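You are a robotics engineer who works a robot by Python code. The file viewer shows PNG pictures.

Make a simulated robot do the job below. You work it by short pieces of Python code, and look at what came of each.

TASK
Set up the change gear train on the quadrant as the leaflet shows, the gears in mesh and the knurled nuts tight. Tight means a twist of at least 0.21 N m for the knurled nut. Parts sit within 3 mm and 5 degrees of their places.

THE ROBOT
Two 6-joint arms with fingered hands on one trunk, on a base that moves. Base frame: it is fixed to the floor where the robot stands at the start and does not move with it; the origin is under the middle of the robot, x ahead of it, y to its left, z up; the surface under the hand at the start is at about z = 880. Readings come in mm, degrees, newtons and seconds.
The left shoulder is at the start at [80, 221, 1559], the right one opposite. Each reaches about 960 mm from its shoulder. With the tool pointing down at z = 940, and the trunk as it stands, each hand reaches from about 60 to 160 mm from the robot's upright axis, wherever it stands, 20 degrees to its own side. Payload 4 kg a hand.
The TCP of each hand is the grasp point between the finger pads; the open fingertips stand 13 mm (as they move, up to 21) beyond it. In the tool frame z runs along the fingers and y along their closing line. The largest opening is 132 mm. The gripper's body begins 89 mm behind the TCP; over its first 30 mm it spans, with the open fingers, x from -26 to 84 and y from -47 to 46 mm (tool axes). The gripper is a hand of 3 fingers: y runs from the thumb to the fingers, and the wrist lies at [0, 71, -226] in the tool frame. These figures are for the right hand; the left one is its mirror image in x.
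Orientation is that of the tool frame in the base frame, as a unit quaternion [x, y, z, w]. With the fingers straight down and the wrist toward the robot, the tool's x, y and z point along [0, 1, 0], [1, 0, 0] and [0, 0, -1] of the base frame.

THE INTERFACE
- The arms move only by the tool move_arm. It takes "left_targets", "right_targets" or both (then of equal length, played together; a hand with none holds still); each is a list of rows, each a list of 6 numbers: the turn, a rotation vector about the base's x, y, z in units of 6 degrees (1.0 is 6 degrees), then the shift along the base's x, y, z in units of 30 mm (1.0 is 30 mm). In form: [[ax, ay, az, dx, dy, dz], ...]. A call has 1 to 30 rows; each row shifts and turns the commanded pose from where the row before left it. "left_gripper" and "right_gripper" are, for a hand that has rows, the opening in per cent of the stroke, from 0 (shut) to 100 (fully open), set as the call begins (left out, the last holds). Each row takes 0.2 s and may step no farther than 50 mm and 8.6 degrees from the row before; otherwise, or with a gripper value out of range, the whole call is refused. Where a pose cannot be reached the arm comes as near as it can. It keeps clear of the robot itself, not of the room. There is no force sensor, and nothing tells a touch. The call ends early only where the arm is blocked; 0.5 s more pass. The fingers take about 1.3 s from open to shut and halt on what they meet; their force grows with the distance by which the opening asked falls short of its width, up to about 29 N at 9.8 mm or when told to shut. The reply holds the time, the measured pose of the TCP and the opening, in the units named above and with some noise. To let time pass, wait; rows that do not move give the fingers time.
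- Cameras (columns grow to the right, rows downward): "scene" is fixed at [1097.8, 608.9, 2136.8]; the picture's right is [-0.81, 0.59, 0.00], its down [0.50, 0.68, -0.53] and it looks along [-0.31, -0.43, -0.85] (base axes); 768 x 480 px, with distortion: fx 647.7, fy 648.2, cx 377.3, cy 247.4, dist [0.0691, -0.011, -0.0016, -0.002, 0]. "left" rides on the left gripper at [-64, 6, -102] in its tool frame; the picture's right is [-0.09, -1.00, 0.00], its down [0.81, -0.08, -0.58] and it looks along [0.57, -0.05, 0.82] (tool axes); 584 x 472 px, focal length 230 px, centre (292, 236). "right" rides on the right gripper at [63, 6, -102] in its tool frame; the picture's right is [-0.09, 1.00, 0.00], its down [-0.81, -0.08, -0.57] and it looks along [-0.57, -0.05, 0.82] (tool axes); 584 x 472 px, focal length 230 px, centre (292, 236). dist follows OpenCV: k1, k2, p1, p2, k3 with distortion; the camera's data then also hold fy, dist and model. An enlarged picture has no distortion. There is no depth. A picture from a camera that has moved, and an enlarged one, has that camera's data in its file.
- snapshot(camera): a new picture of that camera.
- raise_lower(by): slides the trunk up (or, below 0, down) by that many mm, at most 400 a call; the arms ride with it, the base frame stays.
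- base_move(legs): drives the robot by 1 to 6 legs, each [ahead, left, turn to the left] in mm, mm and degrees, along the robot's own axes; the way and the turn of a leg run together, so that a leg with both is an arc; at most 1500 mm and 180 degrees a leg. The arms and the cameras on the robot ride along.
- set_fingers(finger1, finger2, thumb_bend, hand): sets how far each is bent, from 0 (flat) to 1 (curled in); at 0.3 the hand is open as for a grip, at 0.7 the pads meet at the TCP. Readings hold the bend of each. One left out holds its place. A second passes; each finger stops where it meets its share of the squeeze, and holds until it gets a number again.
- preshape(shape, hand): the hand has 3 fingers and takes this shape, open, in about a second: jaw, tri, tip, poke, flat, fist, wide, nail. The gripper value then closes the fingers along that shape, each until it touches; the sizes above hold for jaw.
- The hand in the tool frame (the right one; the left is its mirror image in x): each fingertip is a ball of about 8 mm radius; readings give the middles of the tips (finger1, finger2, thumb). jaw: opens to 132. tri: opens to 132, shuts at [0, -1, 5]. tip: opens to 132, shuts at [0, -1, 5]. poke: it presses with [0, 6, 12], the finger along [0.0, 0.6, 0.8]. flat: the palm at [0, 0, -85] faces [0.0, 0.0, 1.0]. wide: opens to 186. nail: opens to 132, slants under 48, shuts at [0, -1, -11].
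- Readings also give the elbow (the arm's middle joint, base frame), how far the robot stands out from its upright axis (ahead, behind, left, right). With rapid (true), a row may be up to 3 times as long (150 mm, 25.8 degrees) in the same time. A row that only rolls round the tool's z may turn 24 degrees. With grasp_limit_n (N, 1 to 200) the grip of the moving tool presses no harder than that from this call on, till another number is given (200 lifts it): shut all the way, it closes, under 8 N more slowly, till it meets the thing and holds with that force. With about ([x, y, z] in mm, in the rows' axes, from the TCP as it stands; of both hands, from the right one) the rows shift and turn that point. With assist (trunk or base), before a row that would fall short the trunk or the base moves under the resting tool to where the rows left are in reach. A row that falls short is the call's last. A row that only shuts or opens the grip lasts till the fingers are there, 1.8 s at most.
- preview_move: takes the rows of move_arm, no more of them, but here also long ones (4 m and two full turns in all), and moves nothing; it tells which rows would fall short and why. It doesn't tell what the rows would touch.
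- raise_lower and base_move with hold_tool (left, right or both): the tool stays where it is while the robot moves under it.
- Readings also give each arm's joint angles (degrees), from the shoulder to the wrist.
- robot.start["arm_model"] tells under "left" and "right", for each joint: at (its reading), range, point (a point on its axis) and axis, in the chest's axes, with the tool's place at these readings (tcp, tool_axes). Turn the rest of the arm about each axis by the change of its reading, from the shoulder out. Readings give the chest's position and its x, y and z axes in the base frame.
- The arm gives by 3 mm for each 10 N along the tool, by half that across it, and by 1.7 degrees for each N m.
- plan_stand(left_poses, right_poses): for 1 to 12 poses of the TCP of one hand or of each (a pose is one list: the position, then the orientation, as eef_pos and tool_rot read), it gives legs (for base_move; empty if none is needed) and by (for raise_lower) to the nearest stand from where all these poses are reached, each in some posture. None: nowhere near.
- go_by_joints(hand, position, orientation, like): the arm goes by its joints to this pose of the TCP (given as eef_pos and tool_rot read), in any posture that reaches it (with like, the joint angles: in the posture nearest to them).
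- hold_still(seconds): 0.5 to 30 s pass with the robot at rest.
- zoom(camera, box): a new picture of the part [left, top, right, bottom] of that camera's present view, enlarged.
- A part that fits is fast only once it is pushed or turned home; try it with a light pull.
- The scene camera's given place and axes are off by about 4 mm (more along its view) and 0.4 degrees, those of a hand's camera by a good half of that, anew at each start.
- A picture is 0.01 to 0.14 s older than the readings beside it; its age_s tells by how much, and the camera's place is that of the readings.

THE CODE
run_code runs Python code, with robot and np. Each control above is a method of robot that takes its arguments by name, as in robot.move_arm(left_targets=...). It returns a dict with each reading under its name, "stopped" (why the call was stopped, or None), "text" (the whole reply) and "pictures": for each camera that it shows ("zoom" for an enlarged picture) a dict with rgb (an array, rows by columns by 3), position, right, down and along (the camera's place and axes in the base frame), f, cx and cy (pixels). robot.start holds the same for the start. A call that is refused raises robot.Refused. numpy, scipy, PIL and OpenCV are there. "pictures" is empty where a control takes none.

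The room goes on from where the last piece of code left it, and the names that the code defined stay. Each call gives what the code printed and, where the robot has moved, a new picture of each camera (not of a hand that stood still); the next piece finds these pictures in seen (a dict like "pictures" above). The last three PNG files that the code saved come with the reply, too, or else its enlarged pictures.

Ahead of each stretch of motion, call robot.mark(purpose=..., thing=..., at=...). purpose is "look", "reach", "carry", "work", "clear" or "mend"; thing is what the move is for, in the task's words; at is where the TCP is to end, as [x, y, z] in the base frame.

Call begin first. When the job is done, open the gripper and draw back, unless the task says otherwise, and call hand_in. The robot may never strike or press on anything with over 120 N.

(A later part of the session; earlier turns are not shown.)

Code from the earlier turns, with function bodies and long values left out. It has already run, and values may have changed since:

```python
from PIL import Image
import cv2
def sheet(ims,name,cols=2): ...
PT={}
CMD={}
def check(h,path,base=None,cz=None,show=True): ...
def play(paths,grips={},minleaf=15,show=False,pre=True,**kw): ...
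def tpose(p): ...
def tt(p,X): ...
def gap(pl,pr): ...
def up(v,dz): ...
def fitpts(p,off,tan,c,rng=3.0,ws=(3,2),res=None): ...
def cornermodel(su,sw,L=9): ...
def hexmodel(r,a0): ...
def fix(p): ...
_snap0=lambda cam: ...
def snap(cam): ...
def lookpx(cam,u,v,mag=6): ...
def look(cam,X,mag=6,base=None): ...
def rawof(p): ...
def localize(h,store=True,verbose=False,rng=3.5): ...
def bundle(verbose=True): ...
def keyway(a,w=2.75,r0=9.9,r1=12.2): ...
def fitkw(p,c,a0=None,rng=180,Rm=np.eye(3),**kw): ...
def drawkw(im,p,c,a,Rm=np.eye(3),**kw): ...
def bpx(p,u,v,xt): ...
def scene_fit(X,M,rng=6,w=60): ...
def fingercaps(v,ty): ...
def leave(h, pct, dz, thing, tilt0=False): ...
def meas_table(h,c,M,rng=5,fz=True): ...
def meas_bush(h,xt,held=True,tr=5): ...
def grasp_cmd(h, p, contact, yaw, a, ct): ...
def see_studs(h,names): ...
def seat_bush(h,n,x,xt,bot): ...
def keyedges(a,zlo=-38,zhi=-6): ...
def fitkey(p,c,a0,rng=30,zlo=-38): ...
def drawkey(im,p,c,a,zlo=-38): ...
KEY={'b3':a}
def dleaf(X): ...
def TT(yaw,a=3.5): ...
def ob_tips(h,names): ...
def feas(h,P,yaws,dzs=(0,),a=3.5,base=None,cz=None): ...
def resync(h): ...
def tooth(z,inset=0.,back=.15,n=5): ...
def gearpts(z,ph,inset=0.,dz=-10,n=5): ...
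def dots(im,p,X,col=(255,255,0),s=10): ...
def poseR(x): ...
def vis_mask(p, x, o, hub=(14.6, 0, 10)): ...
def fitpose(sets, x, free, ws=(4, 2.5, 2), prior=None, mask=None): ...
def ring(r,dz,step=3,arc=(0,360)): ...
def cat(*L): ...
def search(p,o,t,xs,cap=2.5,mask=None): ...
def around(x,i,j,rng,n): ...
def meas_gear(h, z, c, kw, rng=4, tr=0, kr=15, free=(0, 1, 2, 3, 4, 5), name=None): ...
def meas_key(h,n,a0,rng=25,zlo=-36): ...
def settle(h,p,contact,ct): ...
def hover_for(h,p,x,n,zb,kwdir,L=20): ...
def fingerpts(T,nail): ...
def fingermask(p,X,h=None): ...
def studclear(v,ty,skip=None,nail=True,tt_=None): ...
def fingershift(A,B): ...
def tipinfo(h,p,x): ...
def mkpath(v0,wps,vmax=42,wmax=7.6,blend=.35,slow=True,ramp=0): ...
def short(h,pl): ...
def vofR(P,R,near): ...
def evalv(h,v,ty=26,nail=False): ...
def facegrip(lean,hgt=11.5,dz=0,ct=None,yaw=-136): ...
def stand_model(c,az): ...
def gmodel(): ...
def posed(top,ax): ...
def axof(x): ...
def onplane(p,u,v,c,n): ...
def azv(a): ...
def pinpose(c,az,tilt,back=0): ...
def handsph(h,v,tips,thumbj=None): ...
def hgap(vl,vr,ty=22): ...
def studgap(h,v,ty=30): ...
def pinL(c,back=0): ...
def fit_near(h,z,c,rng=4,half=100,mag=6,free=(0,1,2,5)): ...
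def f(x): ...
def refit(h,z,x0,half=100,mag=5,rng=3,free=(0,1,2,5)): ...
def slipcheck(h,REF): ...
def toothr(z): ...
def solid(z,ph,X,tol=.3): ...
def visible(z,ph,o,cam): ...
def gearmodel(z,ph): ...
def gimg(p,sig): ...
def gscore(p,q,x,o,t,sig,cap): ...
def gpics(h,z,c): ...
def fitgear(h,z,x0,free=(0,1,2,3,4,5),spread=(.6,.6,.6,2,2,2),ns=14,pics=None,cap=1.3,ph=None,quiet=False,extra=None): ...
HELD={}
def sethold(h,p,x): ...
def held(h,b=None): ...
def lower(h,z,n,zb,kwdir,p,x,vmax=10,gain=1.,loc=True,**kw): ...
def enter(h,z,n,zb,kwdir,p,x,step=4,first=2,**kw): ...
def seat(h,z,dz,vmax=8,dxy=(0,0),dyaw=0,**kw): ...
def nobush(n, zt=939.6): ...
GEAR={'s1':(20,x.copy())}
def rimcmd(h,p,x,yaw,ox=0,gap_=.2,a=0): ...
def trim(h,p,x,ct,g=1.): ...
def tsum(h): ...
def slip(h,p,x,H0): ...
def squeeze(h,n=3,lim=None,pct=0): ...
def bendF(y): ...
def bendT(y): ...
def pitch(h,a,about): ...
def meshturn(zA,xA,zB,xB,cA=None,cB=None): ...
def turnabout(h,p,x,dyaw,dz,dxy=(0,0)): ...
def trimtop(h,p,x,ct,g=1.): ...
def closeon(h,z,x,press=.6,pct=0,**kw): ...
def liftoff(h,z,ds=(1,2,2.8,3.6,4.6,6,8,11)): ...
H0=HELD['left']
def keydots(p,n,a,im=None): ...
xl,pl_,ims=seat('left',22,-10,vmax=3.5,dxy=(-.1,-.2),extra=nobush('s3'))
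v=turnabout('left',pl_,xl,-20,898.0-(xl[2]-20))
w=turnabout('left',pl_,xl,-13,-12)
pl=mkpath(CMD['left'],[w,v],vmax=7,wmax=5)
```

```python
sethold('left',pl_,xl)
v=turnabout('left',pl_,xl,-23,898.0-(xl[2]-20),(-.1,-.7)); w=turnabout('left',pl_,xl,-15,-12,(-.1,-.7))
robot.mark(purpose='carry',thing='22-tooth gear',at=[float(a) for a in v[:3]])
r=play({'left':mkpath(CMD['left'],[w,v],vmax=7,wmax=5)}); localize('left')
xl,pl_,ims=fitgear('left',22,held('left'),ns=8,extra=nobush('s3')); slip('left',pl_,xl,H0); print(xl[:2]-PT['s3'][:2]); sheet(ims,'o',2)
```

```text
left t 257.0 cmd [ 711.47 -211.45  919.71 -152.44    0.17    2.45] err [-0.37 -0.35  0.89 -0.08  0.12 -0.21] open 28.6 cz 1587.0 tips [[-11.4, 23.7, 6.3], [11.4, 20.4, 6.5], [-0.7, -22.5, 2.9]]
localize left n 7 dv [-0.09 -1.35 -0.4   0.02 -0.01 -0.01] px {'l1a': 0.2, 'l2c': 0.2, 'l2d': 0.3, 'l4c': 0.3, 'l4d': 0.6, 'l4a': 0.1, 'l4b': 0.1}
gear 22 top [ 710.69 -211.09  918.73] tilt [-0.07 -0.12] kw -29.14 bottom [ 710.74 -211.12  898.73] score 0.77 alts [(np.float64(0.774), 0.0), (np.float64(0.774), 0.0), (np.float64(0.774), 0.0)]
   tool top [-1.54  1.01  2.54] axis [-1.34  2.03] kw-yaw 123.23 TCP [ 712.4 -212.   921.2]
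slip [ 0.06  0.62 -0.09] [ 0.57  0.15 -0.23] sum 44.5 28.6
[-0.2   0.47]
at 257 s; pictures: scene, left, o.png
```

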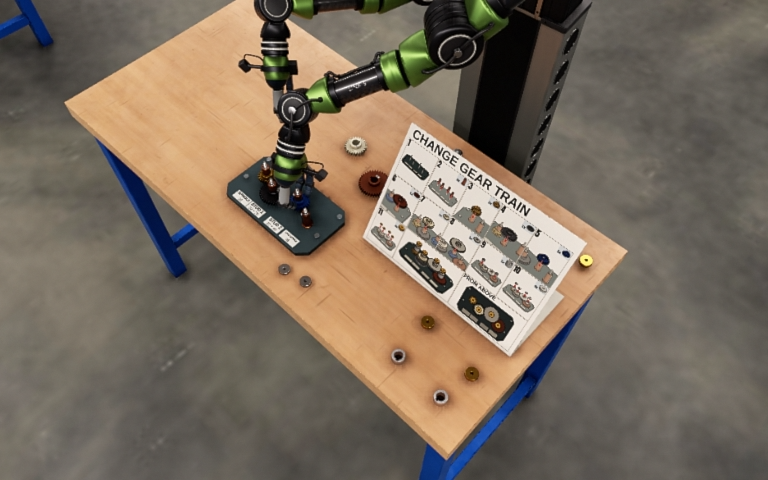

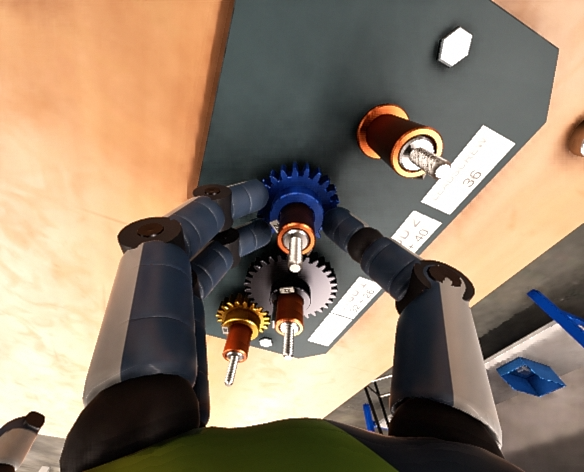

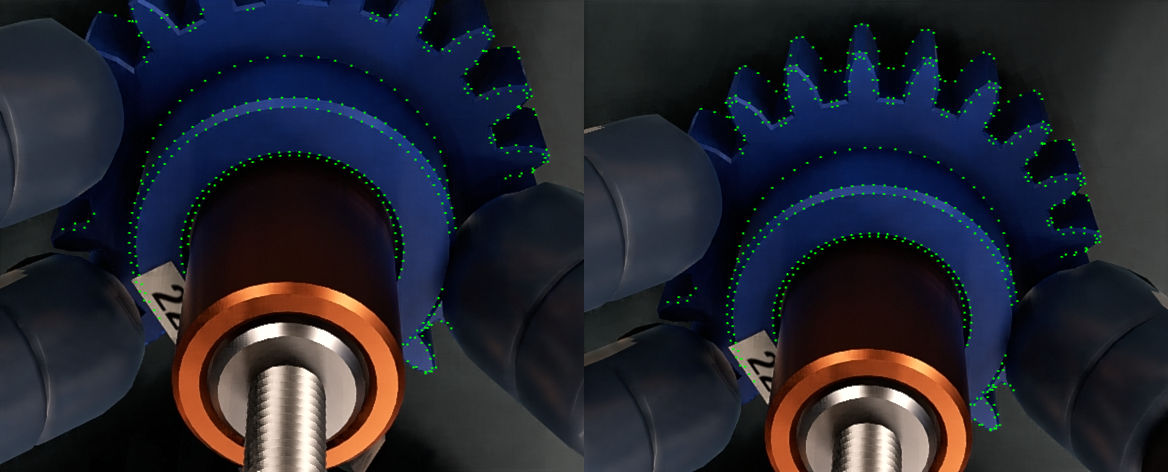

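```python
GEAR['s3']=(22,xl.copy()); KEY['s3']=xl[5]
feas('right',[*PT['s4'][:2],921],[-40,-45,-50,-55,-60,-65,-70],dzs=(0,30,45,68),a=0)
feas('right',[530,-163,903],[-100,-110,-115,-120],dzs=(0,35,80),a=0)
vlp=np.array([790,200,1060,-108,0,-4.])
pl=np.r_[[CMD['left']]*2,mkpath(CMD['left'],[up(CMD['left'],68),[745,-60,1045,-130,0,0],vlp],vmax=44,blend=.3)]; short('left',pl)
vg=np.array([530.5,-162.6,938,-113,0,0.])
pr_=mkpath(CMD['right'],[[545,-230,975,-116,0,0],vg],vmax=40); pr_=np.r_[[CMD['right']]*7,pr_]; short('right',pr_); print(gap(pl,pr_))
for yw in(-50,-55,-60,-65): print(yw,studclear(np.r_[PT['s4'][:2],921.5,yw,0,0],36,skip='s4',nail=False),studclear(np.r_[PT['s4'][:2],921.5,yw,0,0],40,skip='s4',nail=False))
```

```text
z+0  -40:m16/l93 -45:m18/l93 -50:m20/l94 -55:m23/l95 -60:m25/l97 -65:m28/l99 -70:m31/l101
z+30  -40:m11/l104 -45:m13/l105 -50:m16/l106 -55:m18/l108 -60:m21/l110 -65:m23/l112 -70:m26/l114
z+45  -40:m9/l110 -45:m11/l111 -50:m13/l112 -55:m16/l114 -60:m19/l116 -65:m21/l118 -70:m24/l121
z+68  -40:m5/l120 -45:m8/l121 -50:m10/l122 -55:m13/l124 -60:m15/l126 -65:m18/l128 -70:m21/l131
z+0  -100:m48/l21 -110:m40/l24 -115:m33/l26 -120:m26/l29
z+35  -100:m42/l21 -110:m37/l24 -115:m30/l26 -120:m23/l29
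z+80  -100:m34/l21 -110:m33/l24 -115:m27/l26 -120:m20/l29
15 rows; min margin 22 min leaf 49 gap 59
15 rows; min margin 32 min leaf 26 gap -25
[59, 59, 65, 84, 120, 157, 194, 216, 228, 239, 242, 235, 227, 221, 219]
-50 {'s1': 94.7, 's2': 43.0, 's3': 15.4} {'s1': 92.5, 's2': 40.5, 's3': 15.9}
-55 {'s1': 92.0, 's2': 40.7, 's3': 12.2} {'s1': 89.5, 's2': 37.8, 's3': 12.3}
-60 {'s1': 89.8, 's2': 39.0, 's3': 8.6} {'s1': 87.1, 's2': 35.9, 's3': 8.8}
-65 {'s1': 88.1, 's2': 38.1, 's3': 3.9} {'s1': 85.2, 's2': 34.7, 's3': 5.0}
at 257 s; pictures: none, as the robot has not moved
```

```python
vg[3]=-111
pr_=np.r_[[CMD['right']]*7,mkpath(CMD['right'],[[545,-230,975,-116,0,0],vg],vmax=40)]
robot.mark(purpose='reach',thing='36-tooth gear',at=[530.,-163.,903.])
r=play({'left':pl,'right':pr_},{'left':29,'right':48})
x,p,ims=meas_gear('right',36,[530.3,-162.6,900],-80,rng=6,kr=15,free=(0,1,2,5))
x,p,ims=fitgear('right',36,x,free=(0,1,2,5),ns=6)
sheet(ims+[look('scene',[720,-200,915],5)],'o',2)
```

```text
left t 262.1 cmd [ 790.  200. 1060. -108.    0.   -4.] err [ 1.3  -2.1   1.8  -0.3   0.27 -0.1 ] open 38.3 cz 1587.1 tips [[-11.6, 27.4, 4.9], [12.1, 28.2, 5.5], [-0.6, -29.1, 4.9]]
right t 262.1 cmd [ 530.5 -162.6  938.  -111.     0.     0. ] err [-1.7  -0.8  -0.5  -0.09 -0.23  0.04] open 62.8 cz 1587.1 tips [[12.7, 38.8, 5.5], [-11.4, 38.3, 5.0], [0.3, -41.0, 4.4]]
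gear 36 top [ 528.89 -161.6   899.16] tilt [0. 0.] keyway -80.06 (seen -78.75 q3.4) tooth-phase 0.11/-1.20 bottom [ 528.89 -161.6   879.16] 186/0.25 443/0.25 tool [ 0.06 -1.37 38.55] TCP [ 528.46 -162.77  937.71]
gear 36 top [ 529.06 -161.69  899.59] tilt [0. 0.] kw -80.05 bottom [ 529.06 -161.69  879.59] score 0.73 alts [(np.float64(0.735), 0.0), (np.float64(0.735), 0.0), (np.float64(0.735), 0.0)]
   tool top [ 0.25 -1.34 38.12] axis [-0.12  0.18] kw-yaw 31.05 TCP [ 528.46 -162.77  937.71]
at 262 s; pictures: scene, right, left, o.png
```

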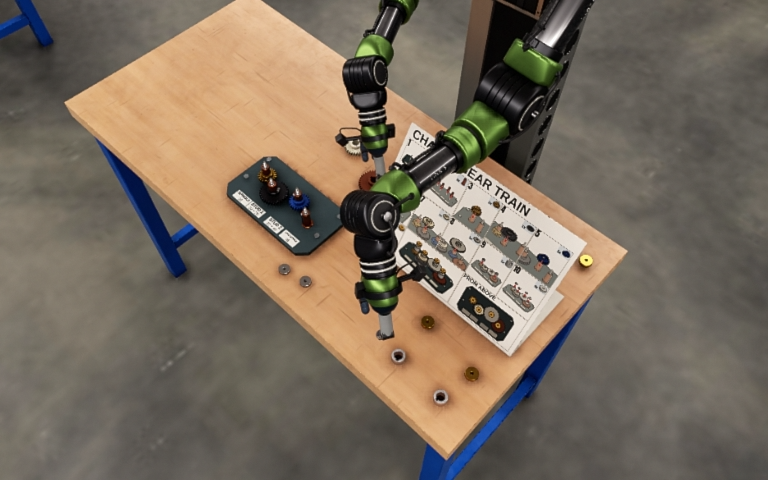

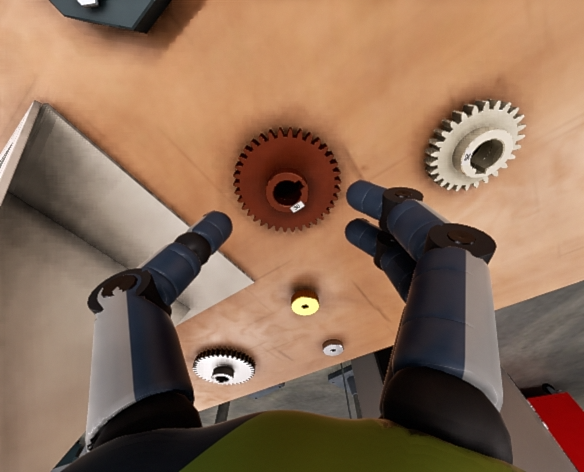

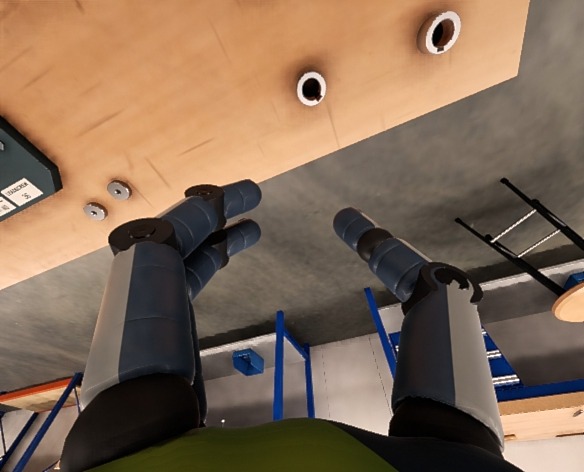

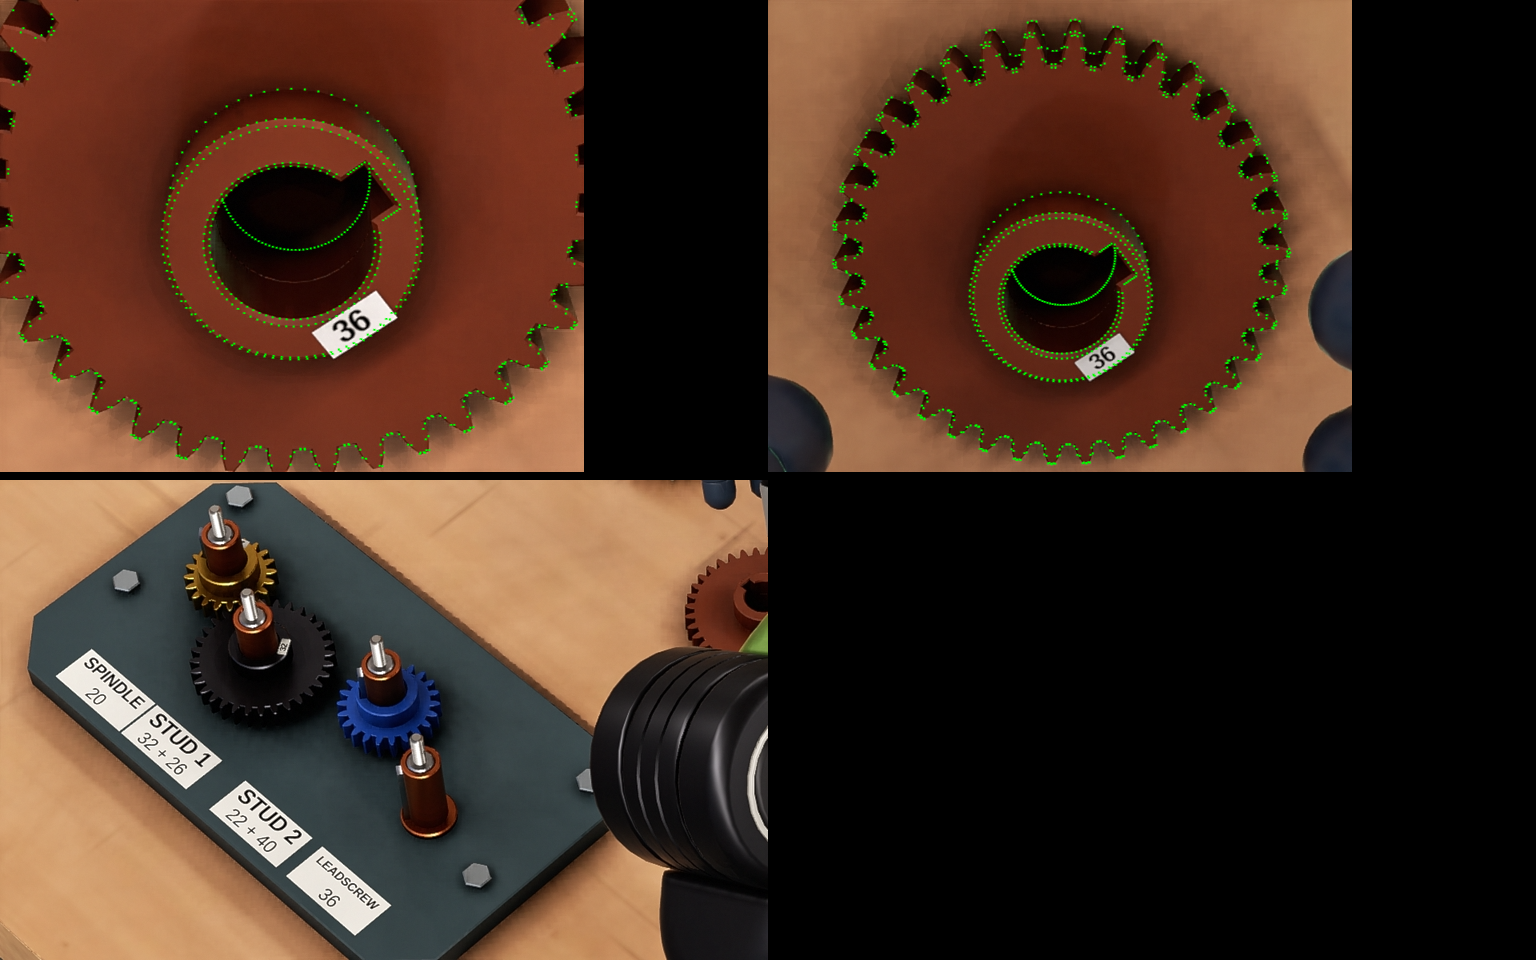

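```python
v=grasp_cmd('right',p,x[:3],-114.5,.6,[-.6,-.5,3.3]); print(v)
r=play({'right':mkpath(CMD['right'],[v],vmax=10)},pre=False)
x,p,ims=fitgear('right',36,x,free=(0,1,2,5),ns=10,spread=(1.5,1.5,1.5,0,0,.7)); tipinfo('right',p,x); sheet(ims,'o',2)
```

```text
[ 531.45 -162.19  903.18 -114.5    -0.55    0.25]
right t 263.5 cmd [ 531.45 -162.19  903.18 -114.5    -0.55    0.25] err [-0.85 -0.41  0.22  0.13  0.28  0.16] open 62.8 cz 1587.1 tips [[12.7, 38.8, 5.5], [-11.4, 38.3, 5.0], [0.3, -41.0, 4.4]]
gear 36 top [ 528.37 -161.77  900.43] tilt [0. 0.] kw -80.05 bottom [ 528.37 -161.77  880.43] score 0.76 alts [(np.float64(0.756), 0.0), (np.float64(0.756), 0.0), (np.float64(0.756), 0.0)]
   tool top [-1.27  0.84  3.66] axis [-0.28  0.35] kw-yaw 34.41 TCP [ 529.89 -161.52  904.08]
tips below top [1.7 1.1 1. ] radius [40.5 38.8 41.9]
at 264 s; pictures: scene, right, o.png
```

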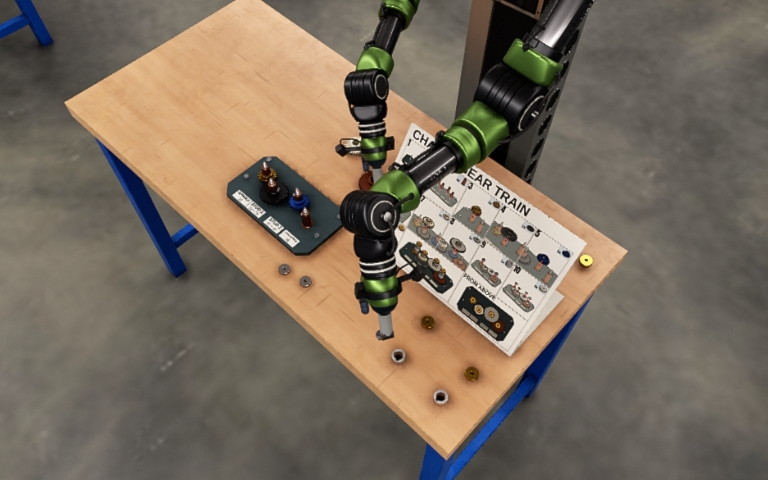

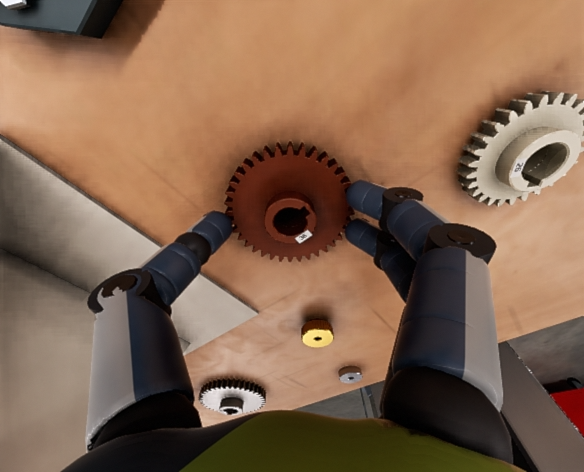

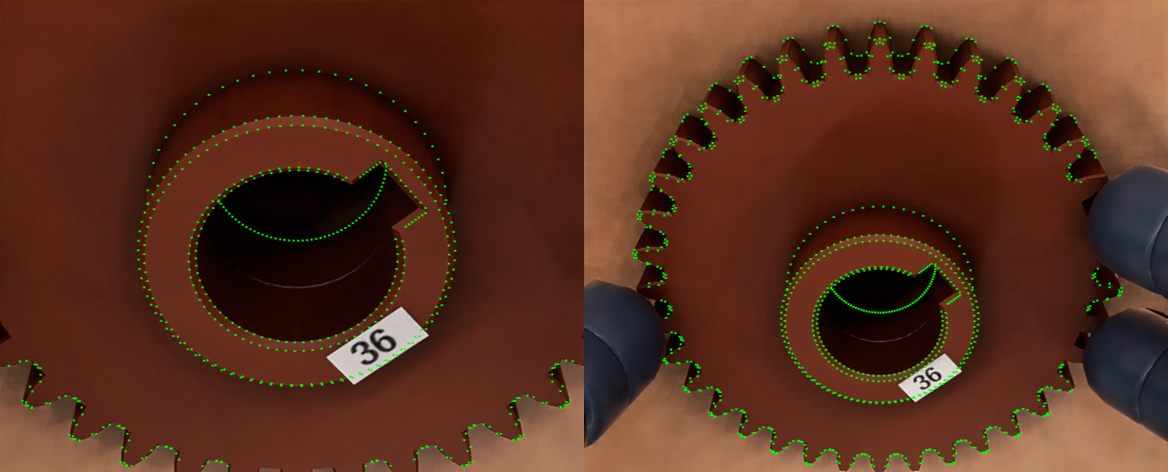

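```python
P,R=tpose(p); d=x[:3]-(P+R@np.array([-.6,-.2,2.1])); v=CMD['right']+np.r_[d*[.8,.8,1],0,0,0]; v[4:]=TT(-114.5,.95)
r=play({'right':np.array([v])},pre=False)
x,p,ims=fitgear('right',36,x,free=(0,1,2,5),ns=5,spread=(.7,.7,.7,0,0,.5)); tipinfo('right',p,x)
if abs(tt(p,x[:3])[2]-2.4)<.6 and np.linalg.norm(tt(p,x[:3])[:2]-[-.6,-.2])<1.5:
    x,p,ims=closeon('right',36,x,press=1.3)
sheet(ims,'o',2)
```

```text
right t 264.9 cmd [ 530.61 -162.73  901.63 -114.5    -0.86    0.39] err [-2.31 -0.27 -0.43  0.13 -0.14 -0.18] open 63.4 cz 1587.1 tips [[12.7, 38.8, 5.5], [-11.4, 38.3, 5.0], [0.2, -40.8, 3.3]]
gear 36 top [ 527.35 -162.23  899.69] tilt [0. 0.] kw -79.50 bottom [ 527.35 -162.23  879.69] score 0.77 alts [(np.float64(0.767), 0.0), (np.float64(0.767), 0.0), (np.float64(0.767), 0.0)]
   tool top [-0.67 -0.46  2.32] axis [0.08 1.08] kw-yaw 34.86 TCP [ 527.78 -162.88  902.02]
tips below top [2.4 2.  1.7] radius [41.5 40.3 40.3]
right t 266.4 cmd [ 530.61 -162.73  900.33 -114.5    -0.86    0.39] err [-0.61  0.43  1.67  0.26 -0.26 -0.15] open 54.5 cz 1587.1 tips [[12.2, 36.0, 4.7], [-12.7, 35.4, 4.7], [0.1, -34.1, 4.0]]
sum 69.8
gear 36 top [ 526.86 -161.96  899.17] tilt [ 0.12 -0.08] kw -79.60 bottom [ 526.88 -161.92  879.17] score 0.75 alts [(np.float64(0.747), 0.0), (np.float64(0.747), 0.0), (np.float64(0.747), 0.0)]
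   tool top [-0.4   0.23  2.48] axis [0.13 1.26] kw-yaw 34.87 TCP [ 527.33 -161.87  901.65]
tips below top [1.4 1.5 2.3] radius [38.  37.3 34.3]
at 266 s; pictures: scene, right, o.png
```

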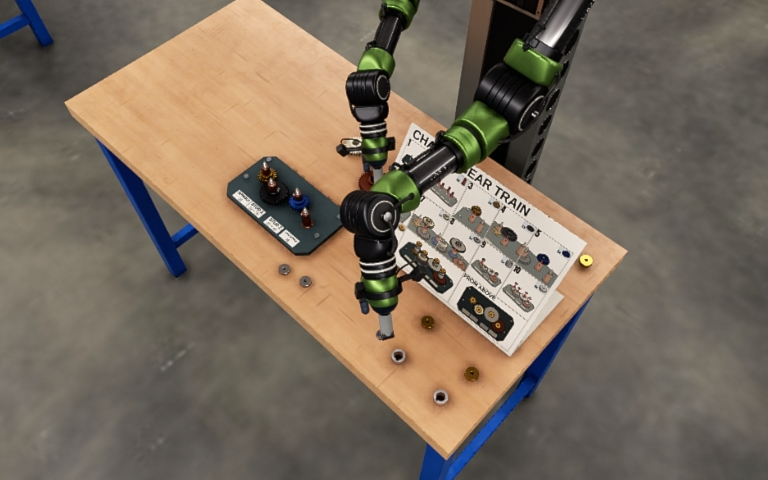

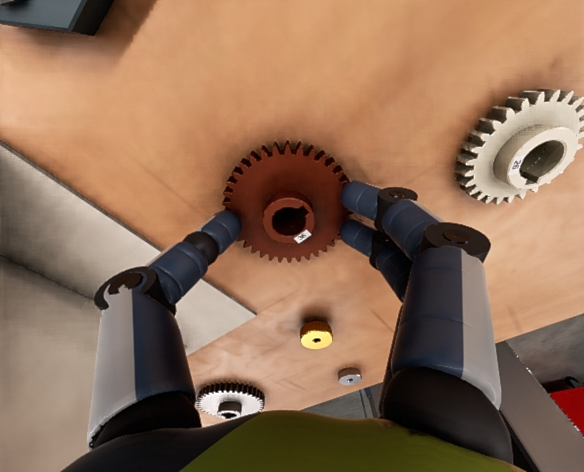

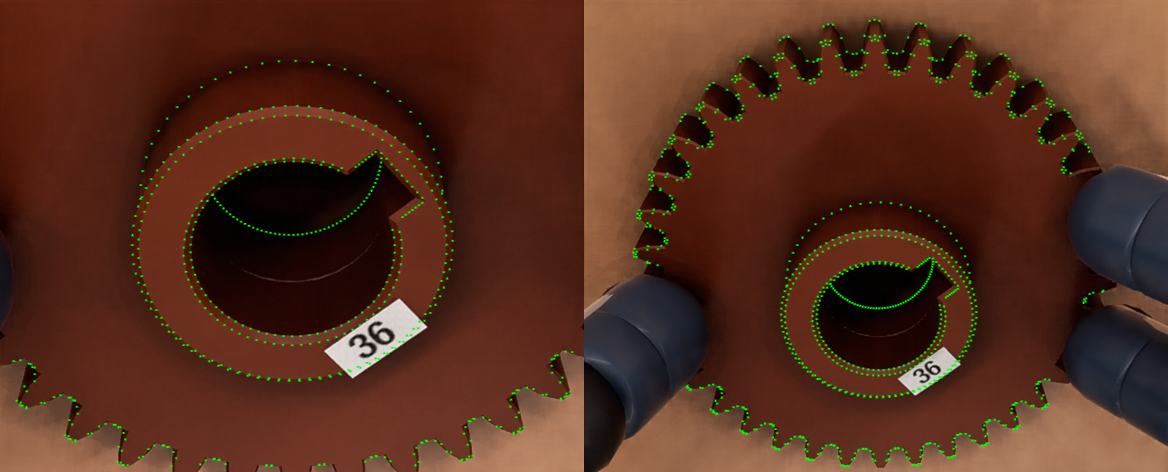

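```python
robot.mark(purpose='carry',thing='36-tooth gear',at=[726.,-155.,987.])
H0=HELD['right']; x,p,ims=liftoff('right',36,(1.3,2.5,3.4,4.3,5.4,7,9,12)); sheet(ims,'o',2)
```

```text
right t 268.4 cmd [ 530.61 -162.73  912.33 -114.5    -0.86    0.39] err [-1.91  0.53 -2.53  0.01 -0.12 -0.06] open 54.5 cz 1587.1 tips [[12.2, 36.0, 4.7], [-12.7, 35.4, 4.7], [0.1, -34.1, 4.0]]
gear 36 top [ 528.18 -162.15  909.11] tilt [ 0.08 -0.13] kw -79.52 bottom [ 528.22 -162.12  889.11] score 0.75 alts [(np.float64(0.755), 0.0), (np.float64(0.755), 0.0), (np.float64(0.755), 0.0)]
   tool top [-0.37  0.26  2.5 ] axis [0.01 1.22] kw-yaw 34.93 TCP [ 528.64 -162.02  911.61]
tips below top [1.4 1.4 2.2] radius [37.9 37.3 34.3]
slip [0.02 0.03 0.02] [-0.03  0.12 -0.06] sum 69.8 54.5
at 268 s; pictures: scene, right, o.png
```

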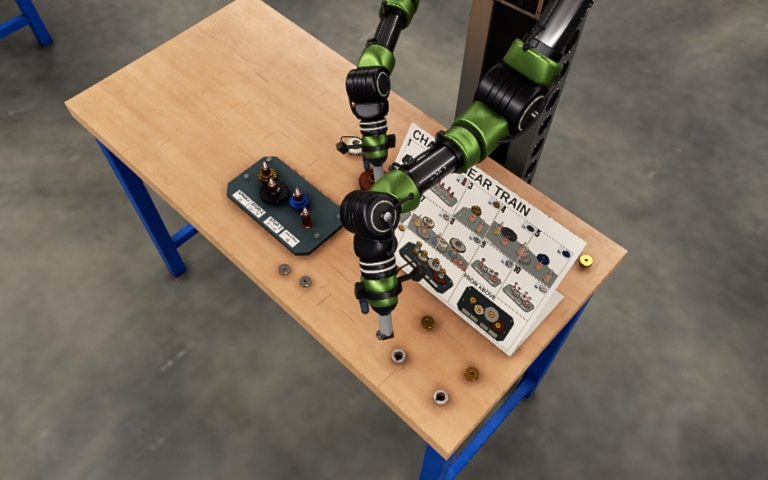

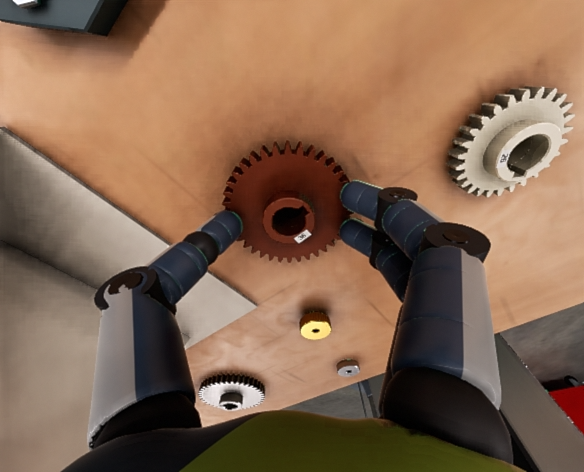

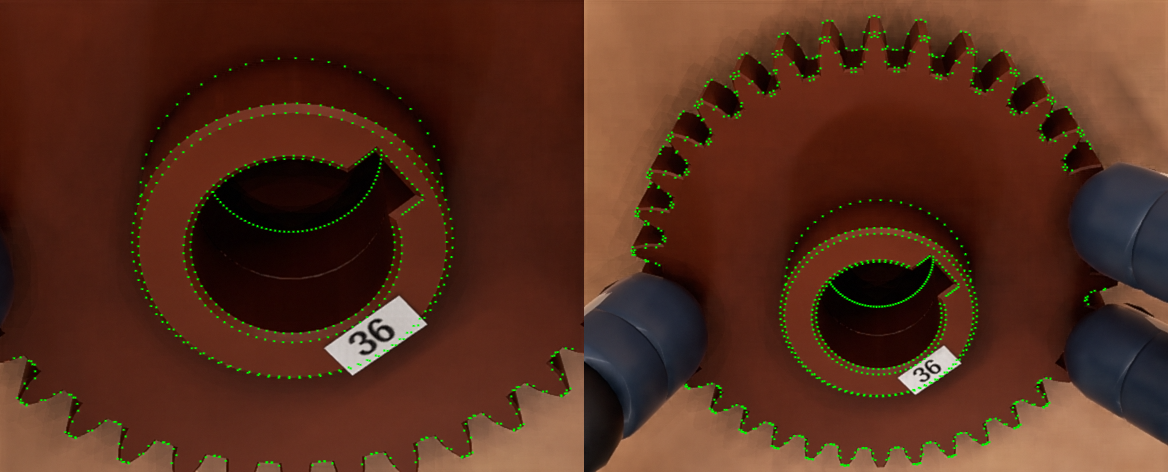

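```python
sethold('right',p,x)
vh=hover_for('right',p,x,'s4',964,KEY['s4']-1); print(vh)
v1=np.r_[612,-172,950,-88,-.8,0]
pl=mkpath(CMD['right'],[v1],vmax=22,wmax=7,ramp=2); short('right',pl)
r=play({'right':pl})
x,p,ims=fitgear('right',36,held('right'),ns=8); slip('right',p,x,H0); sheet(ims,'o',2)
```

```text
[ 728.29 -155.7   987.22  -62.98   -0.99   -0.42]
7 rows; min margin 36 min leaf 27 gap 225
right t 270.5 cmd [ 612.  -172.   950.   -88.    -0.8    0. ] err [-1.7  -1.1  -3.7  -0.05 -0.    0.1 ] open 54.5 cz 1586.5 tips [[12.2, 36.0, 4.7], [-12.7, 35.4, 4.7], [0.1, -34.1, 4.0]]
gear 36 top [ 609.15 -172.31  945.73] tilt [0.33 0.53] kw -53.23 bottom [ 608.97 -172.2   925.73] score 0.82 alts [(np.float64(0.819), 0.0), (np.float64(0.819), 0.0), (np.float64(0.819), 0.0)]
   tool top [-0.41  0.25  2.6 ] axis [0.16 1.21] kw-yaw 34.83 TCP [ 609.56 -172.01  948.32]
slip [-0.01  0.03  0.12] [-0.05 -0.04  0.03] sum 69.8 54.5
at 270 s; pictures: scene, right, o.png
```

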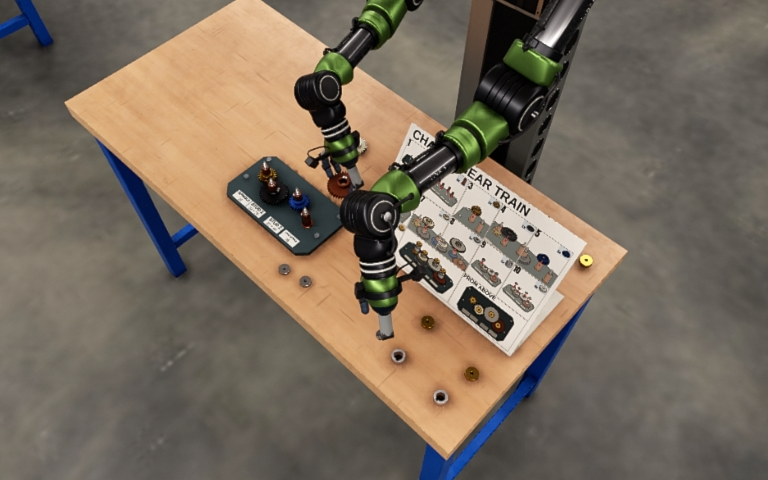

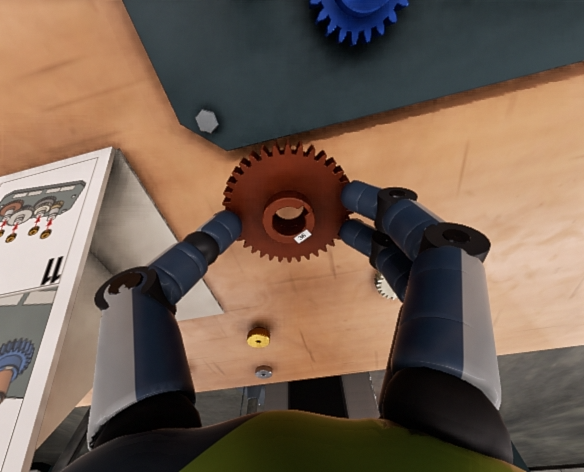

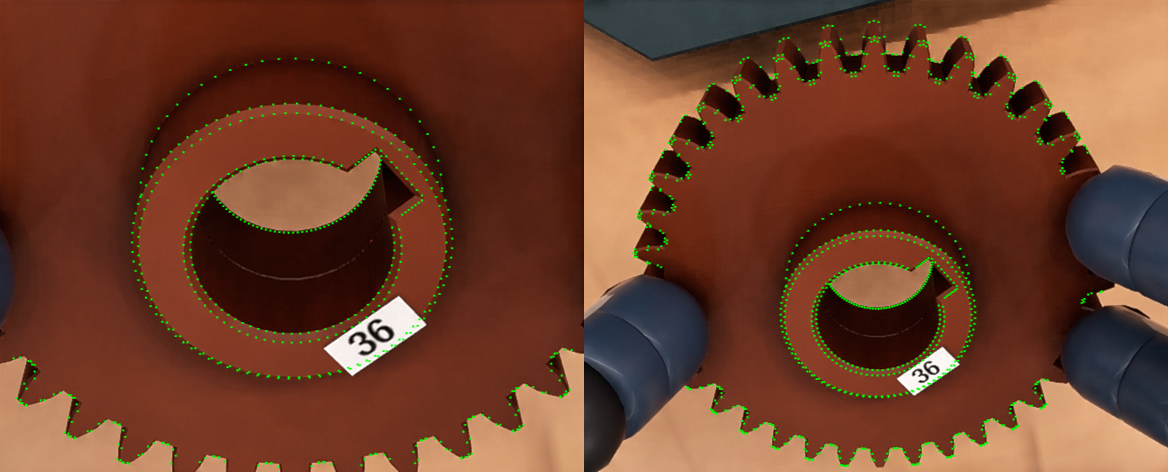

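```python
sethold('right',p,x)
vh=hover_for('right',p,x,'s4',964,KEY['s4']-1); vh[0]-=1; print(vh)
pl=mkpath(CMD['right'],[np.r_[648,-166,vh[2]+3,-76,vh[4:]],vh],vmax=22,wmax=6,ramp=2); short('right',pl)
r=play({'right':pl}); localize('right')
x,p,ims=fitgear('right',36,held('right'),ns=6); slip('right',p,x,H0); print('offset',x[:3]+poseR(x)@[0,0,-20]-PT['s4']); sheet(ims,'o',2)
```

```text
[ 727.77 -154.98  988.27  -62.77   -0.8    -0.96]
9 rows; min margin 18 min leaf 50 gap 219
right t 272.9 cmd [ 727.77 -154.98  988.27  -62.77   -0.8    -0.96] err [-1.17  0.88 -2.17  0.21 -0.02 -0.06] open 54.5 cz 1586.5 tips [[12.2, 36.0, 4.7], [-12.7, 35.4, 4.7], [0.1, -34.1, 4.0]]
localize right n 11 dv [ 0.79 -1.5  -0.46  0.05  0.01 -0.02] px {'l0a': 0.3, 'l1a': 0.2, 'l1b': 0.1, 'l2a': 0.2, 'l2b': 0.1, 'l2c': 0.2, 'l2d': 0.1, 'l4c': 0.1, 'l4d': 0.5, 'l4a': 0.4, 'l4b': 0.2}
gear 36 top [ 726.91 -155.43  983.97] tilt [-0.01 -0.38] kw -27.78 bottom [ 727.04 -155.43  963.97] score 0.82 alts [(np.float64(0.824), 0.0), (np.float64(0.824), 0.0), (np.float64(0.824), 0.0)]
   tool top [-0.45  0.23  2.74] axis [0.07 1.08] kw-yaw 34.91 TCP [ 727.16 -154.97  986.71]
slip [-0.05  0.    0.26] [-0.18  0.06 -0.04] sum 69.8 54.5
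offset [0.92 0.   6.79]
at 273 s; pictures: scene, right, o.png
```

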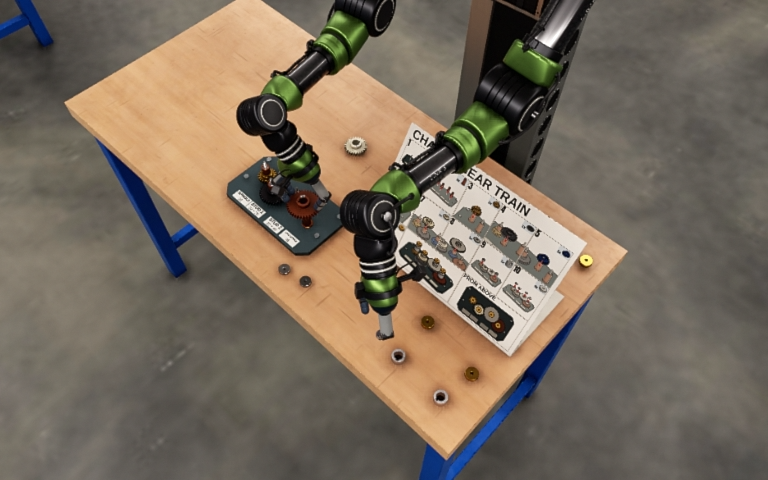

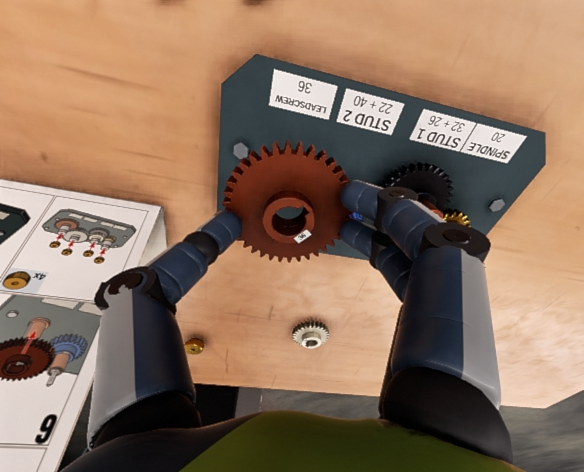

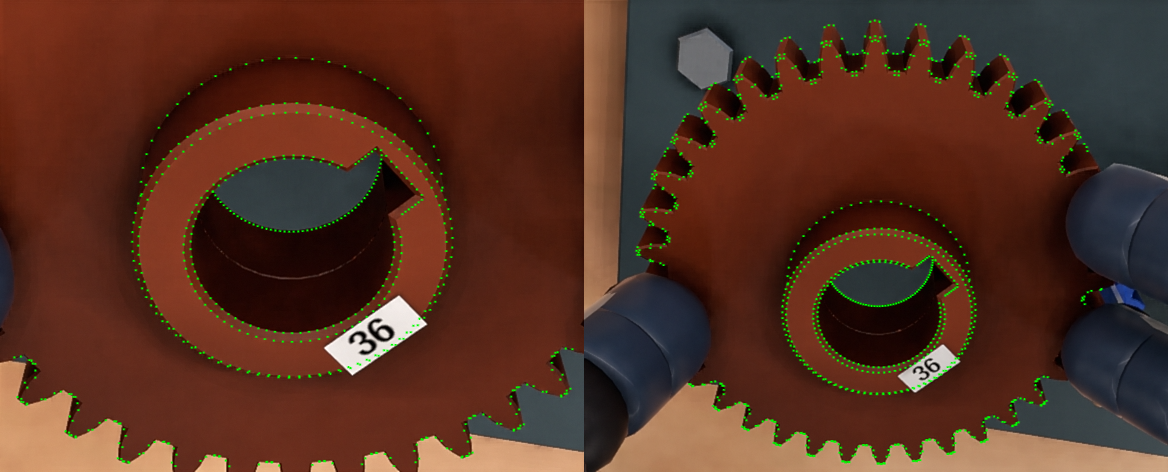

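```python
sethold('right',p,x)
x,p,ims=lower('right',36,'s4',941.3,KEY['s4']-1,p,x,vmax=8,gain=.6,extra=nobush('s4')); sheet(ims+[look('scene',[715,-200,915],6)],'o',2)
```

```text
right t 274.7 cmd [ 727.31 -154.98  965.6   -62.99   -0.79   -0.57] err [-2.71 -1.92 -2.4   0.28  0.17  0.19] open 54.5 cz 1586.5 tips [[12.2, 36.0, 4.7], [-12.7, 35.4, 4.7], [0.1, -34.1, 4.0]]
localize right n 11 dv [ 1.58 -1.41 -0.88  0.04  0.01  0.  ] px {'l0a': 0.1, 'l1a': 0.2, 'l1b': 0.2, 'l2a': 0.1, 'l2b': 0.2, 'l2c': 0.2, 'l2d': 0.2, 'l4c': 0.1, 'l4d': 0.7, 'l4a': 0.3, 'l4b': 0.2}
gear 36 top [ 726.27 -156.51  961.79] tilt [0.41 0.17] kw -27.92 bottom [ 726.21 -156.37  941.79] score 0.81 alts [(np.float64(0.807), 0.0), (np.float64(0.807), 0.0), (np.float64(0.807), 0.0)]
   tool top [-0.43  0.24  2.68] axis [0.07 1.14] kw-yaw 34.89 TCP [ 726.52 -156.08  964.46]
offset bottom [ 0.09 -0.93] top [ 0.15 -1.07] z 941.8
at 275 s; pictures: scene, right, o.png
```

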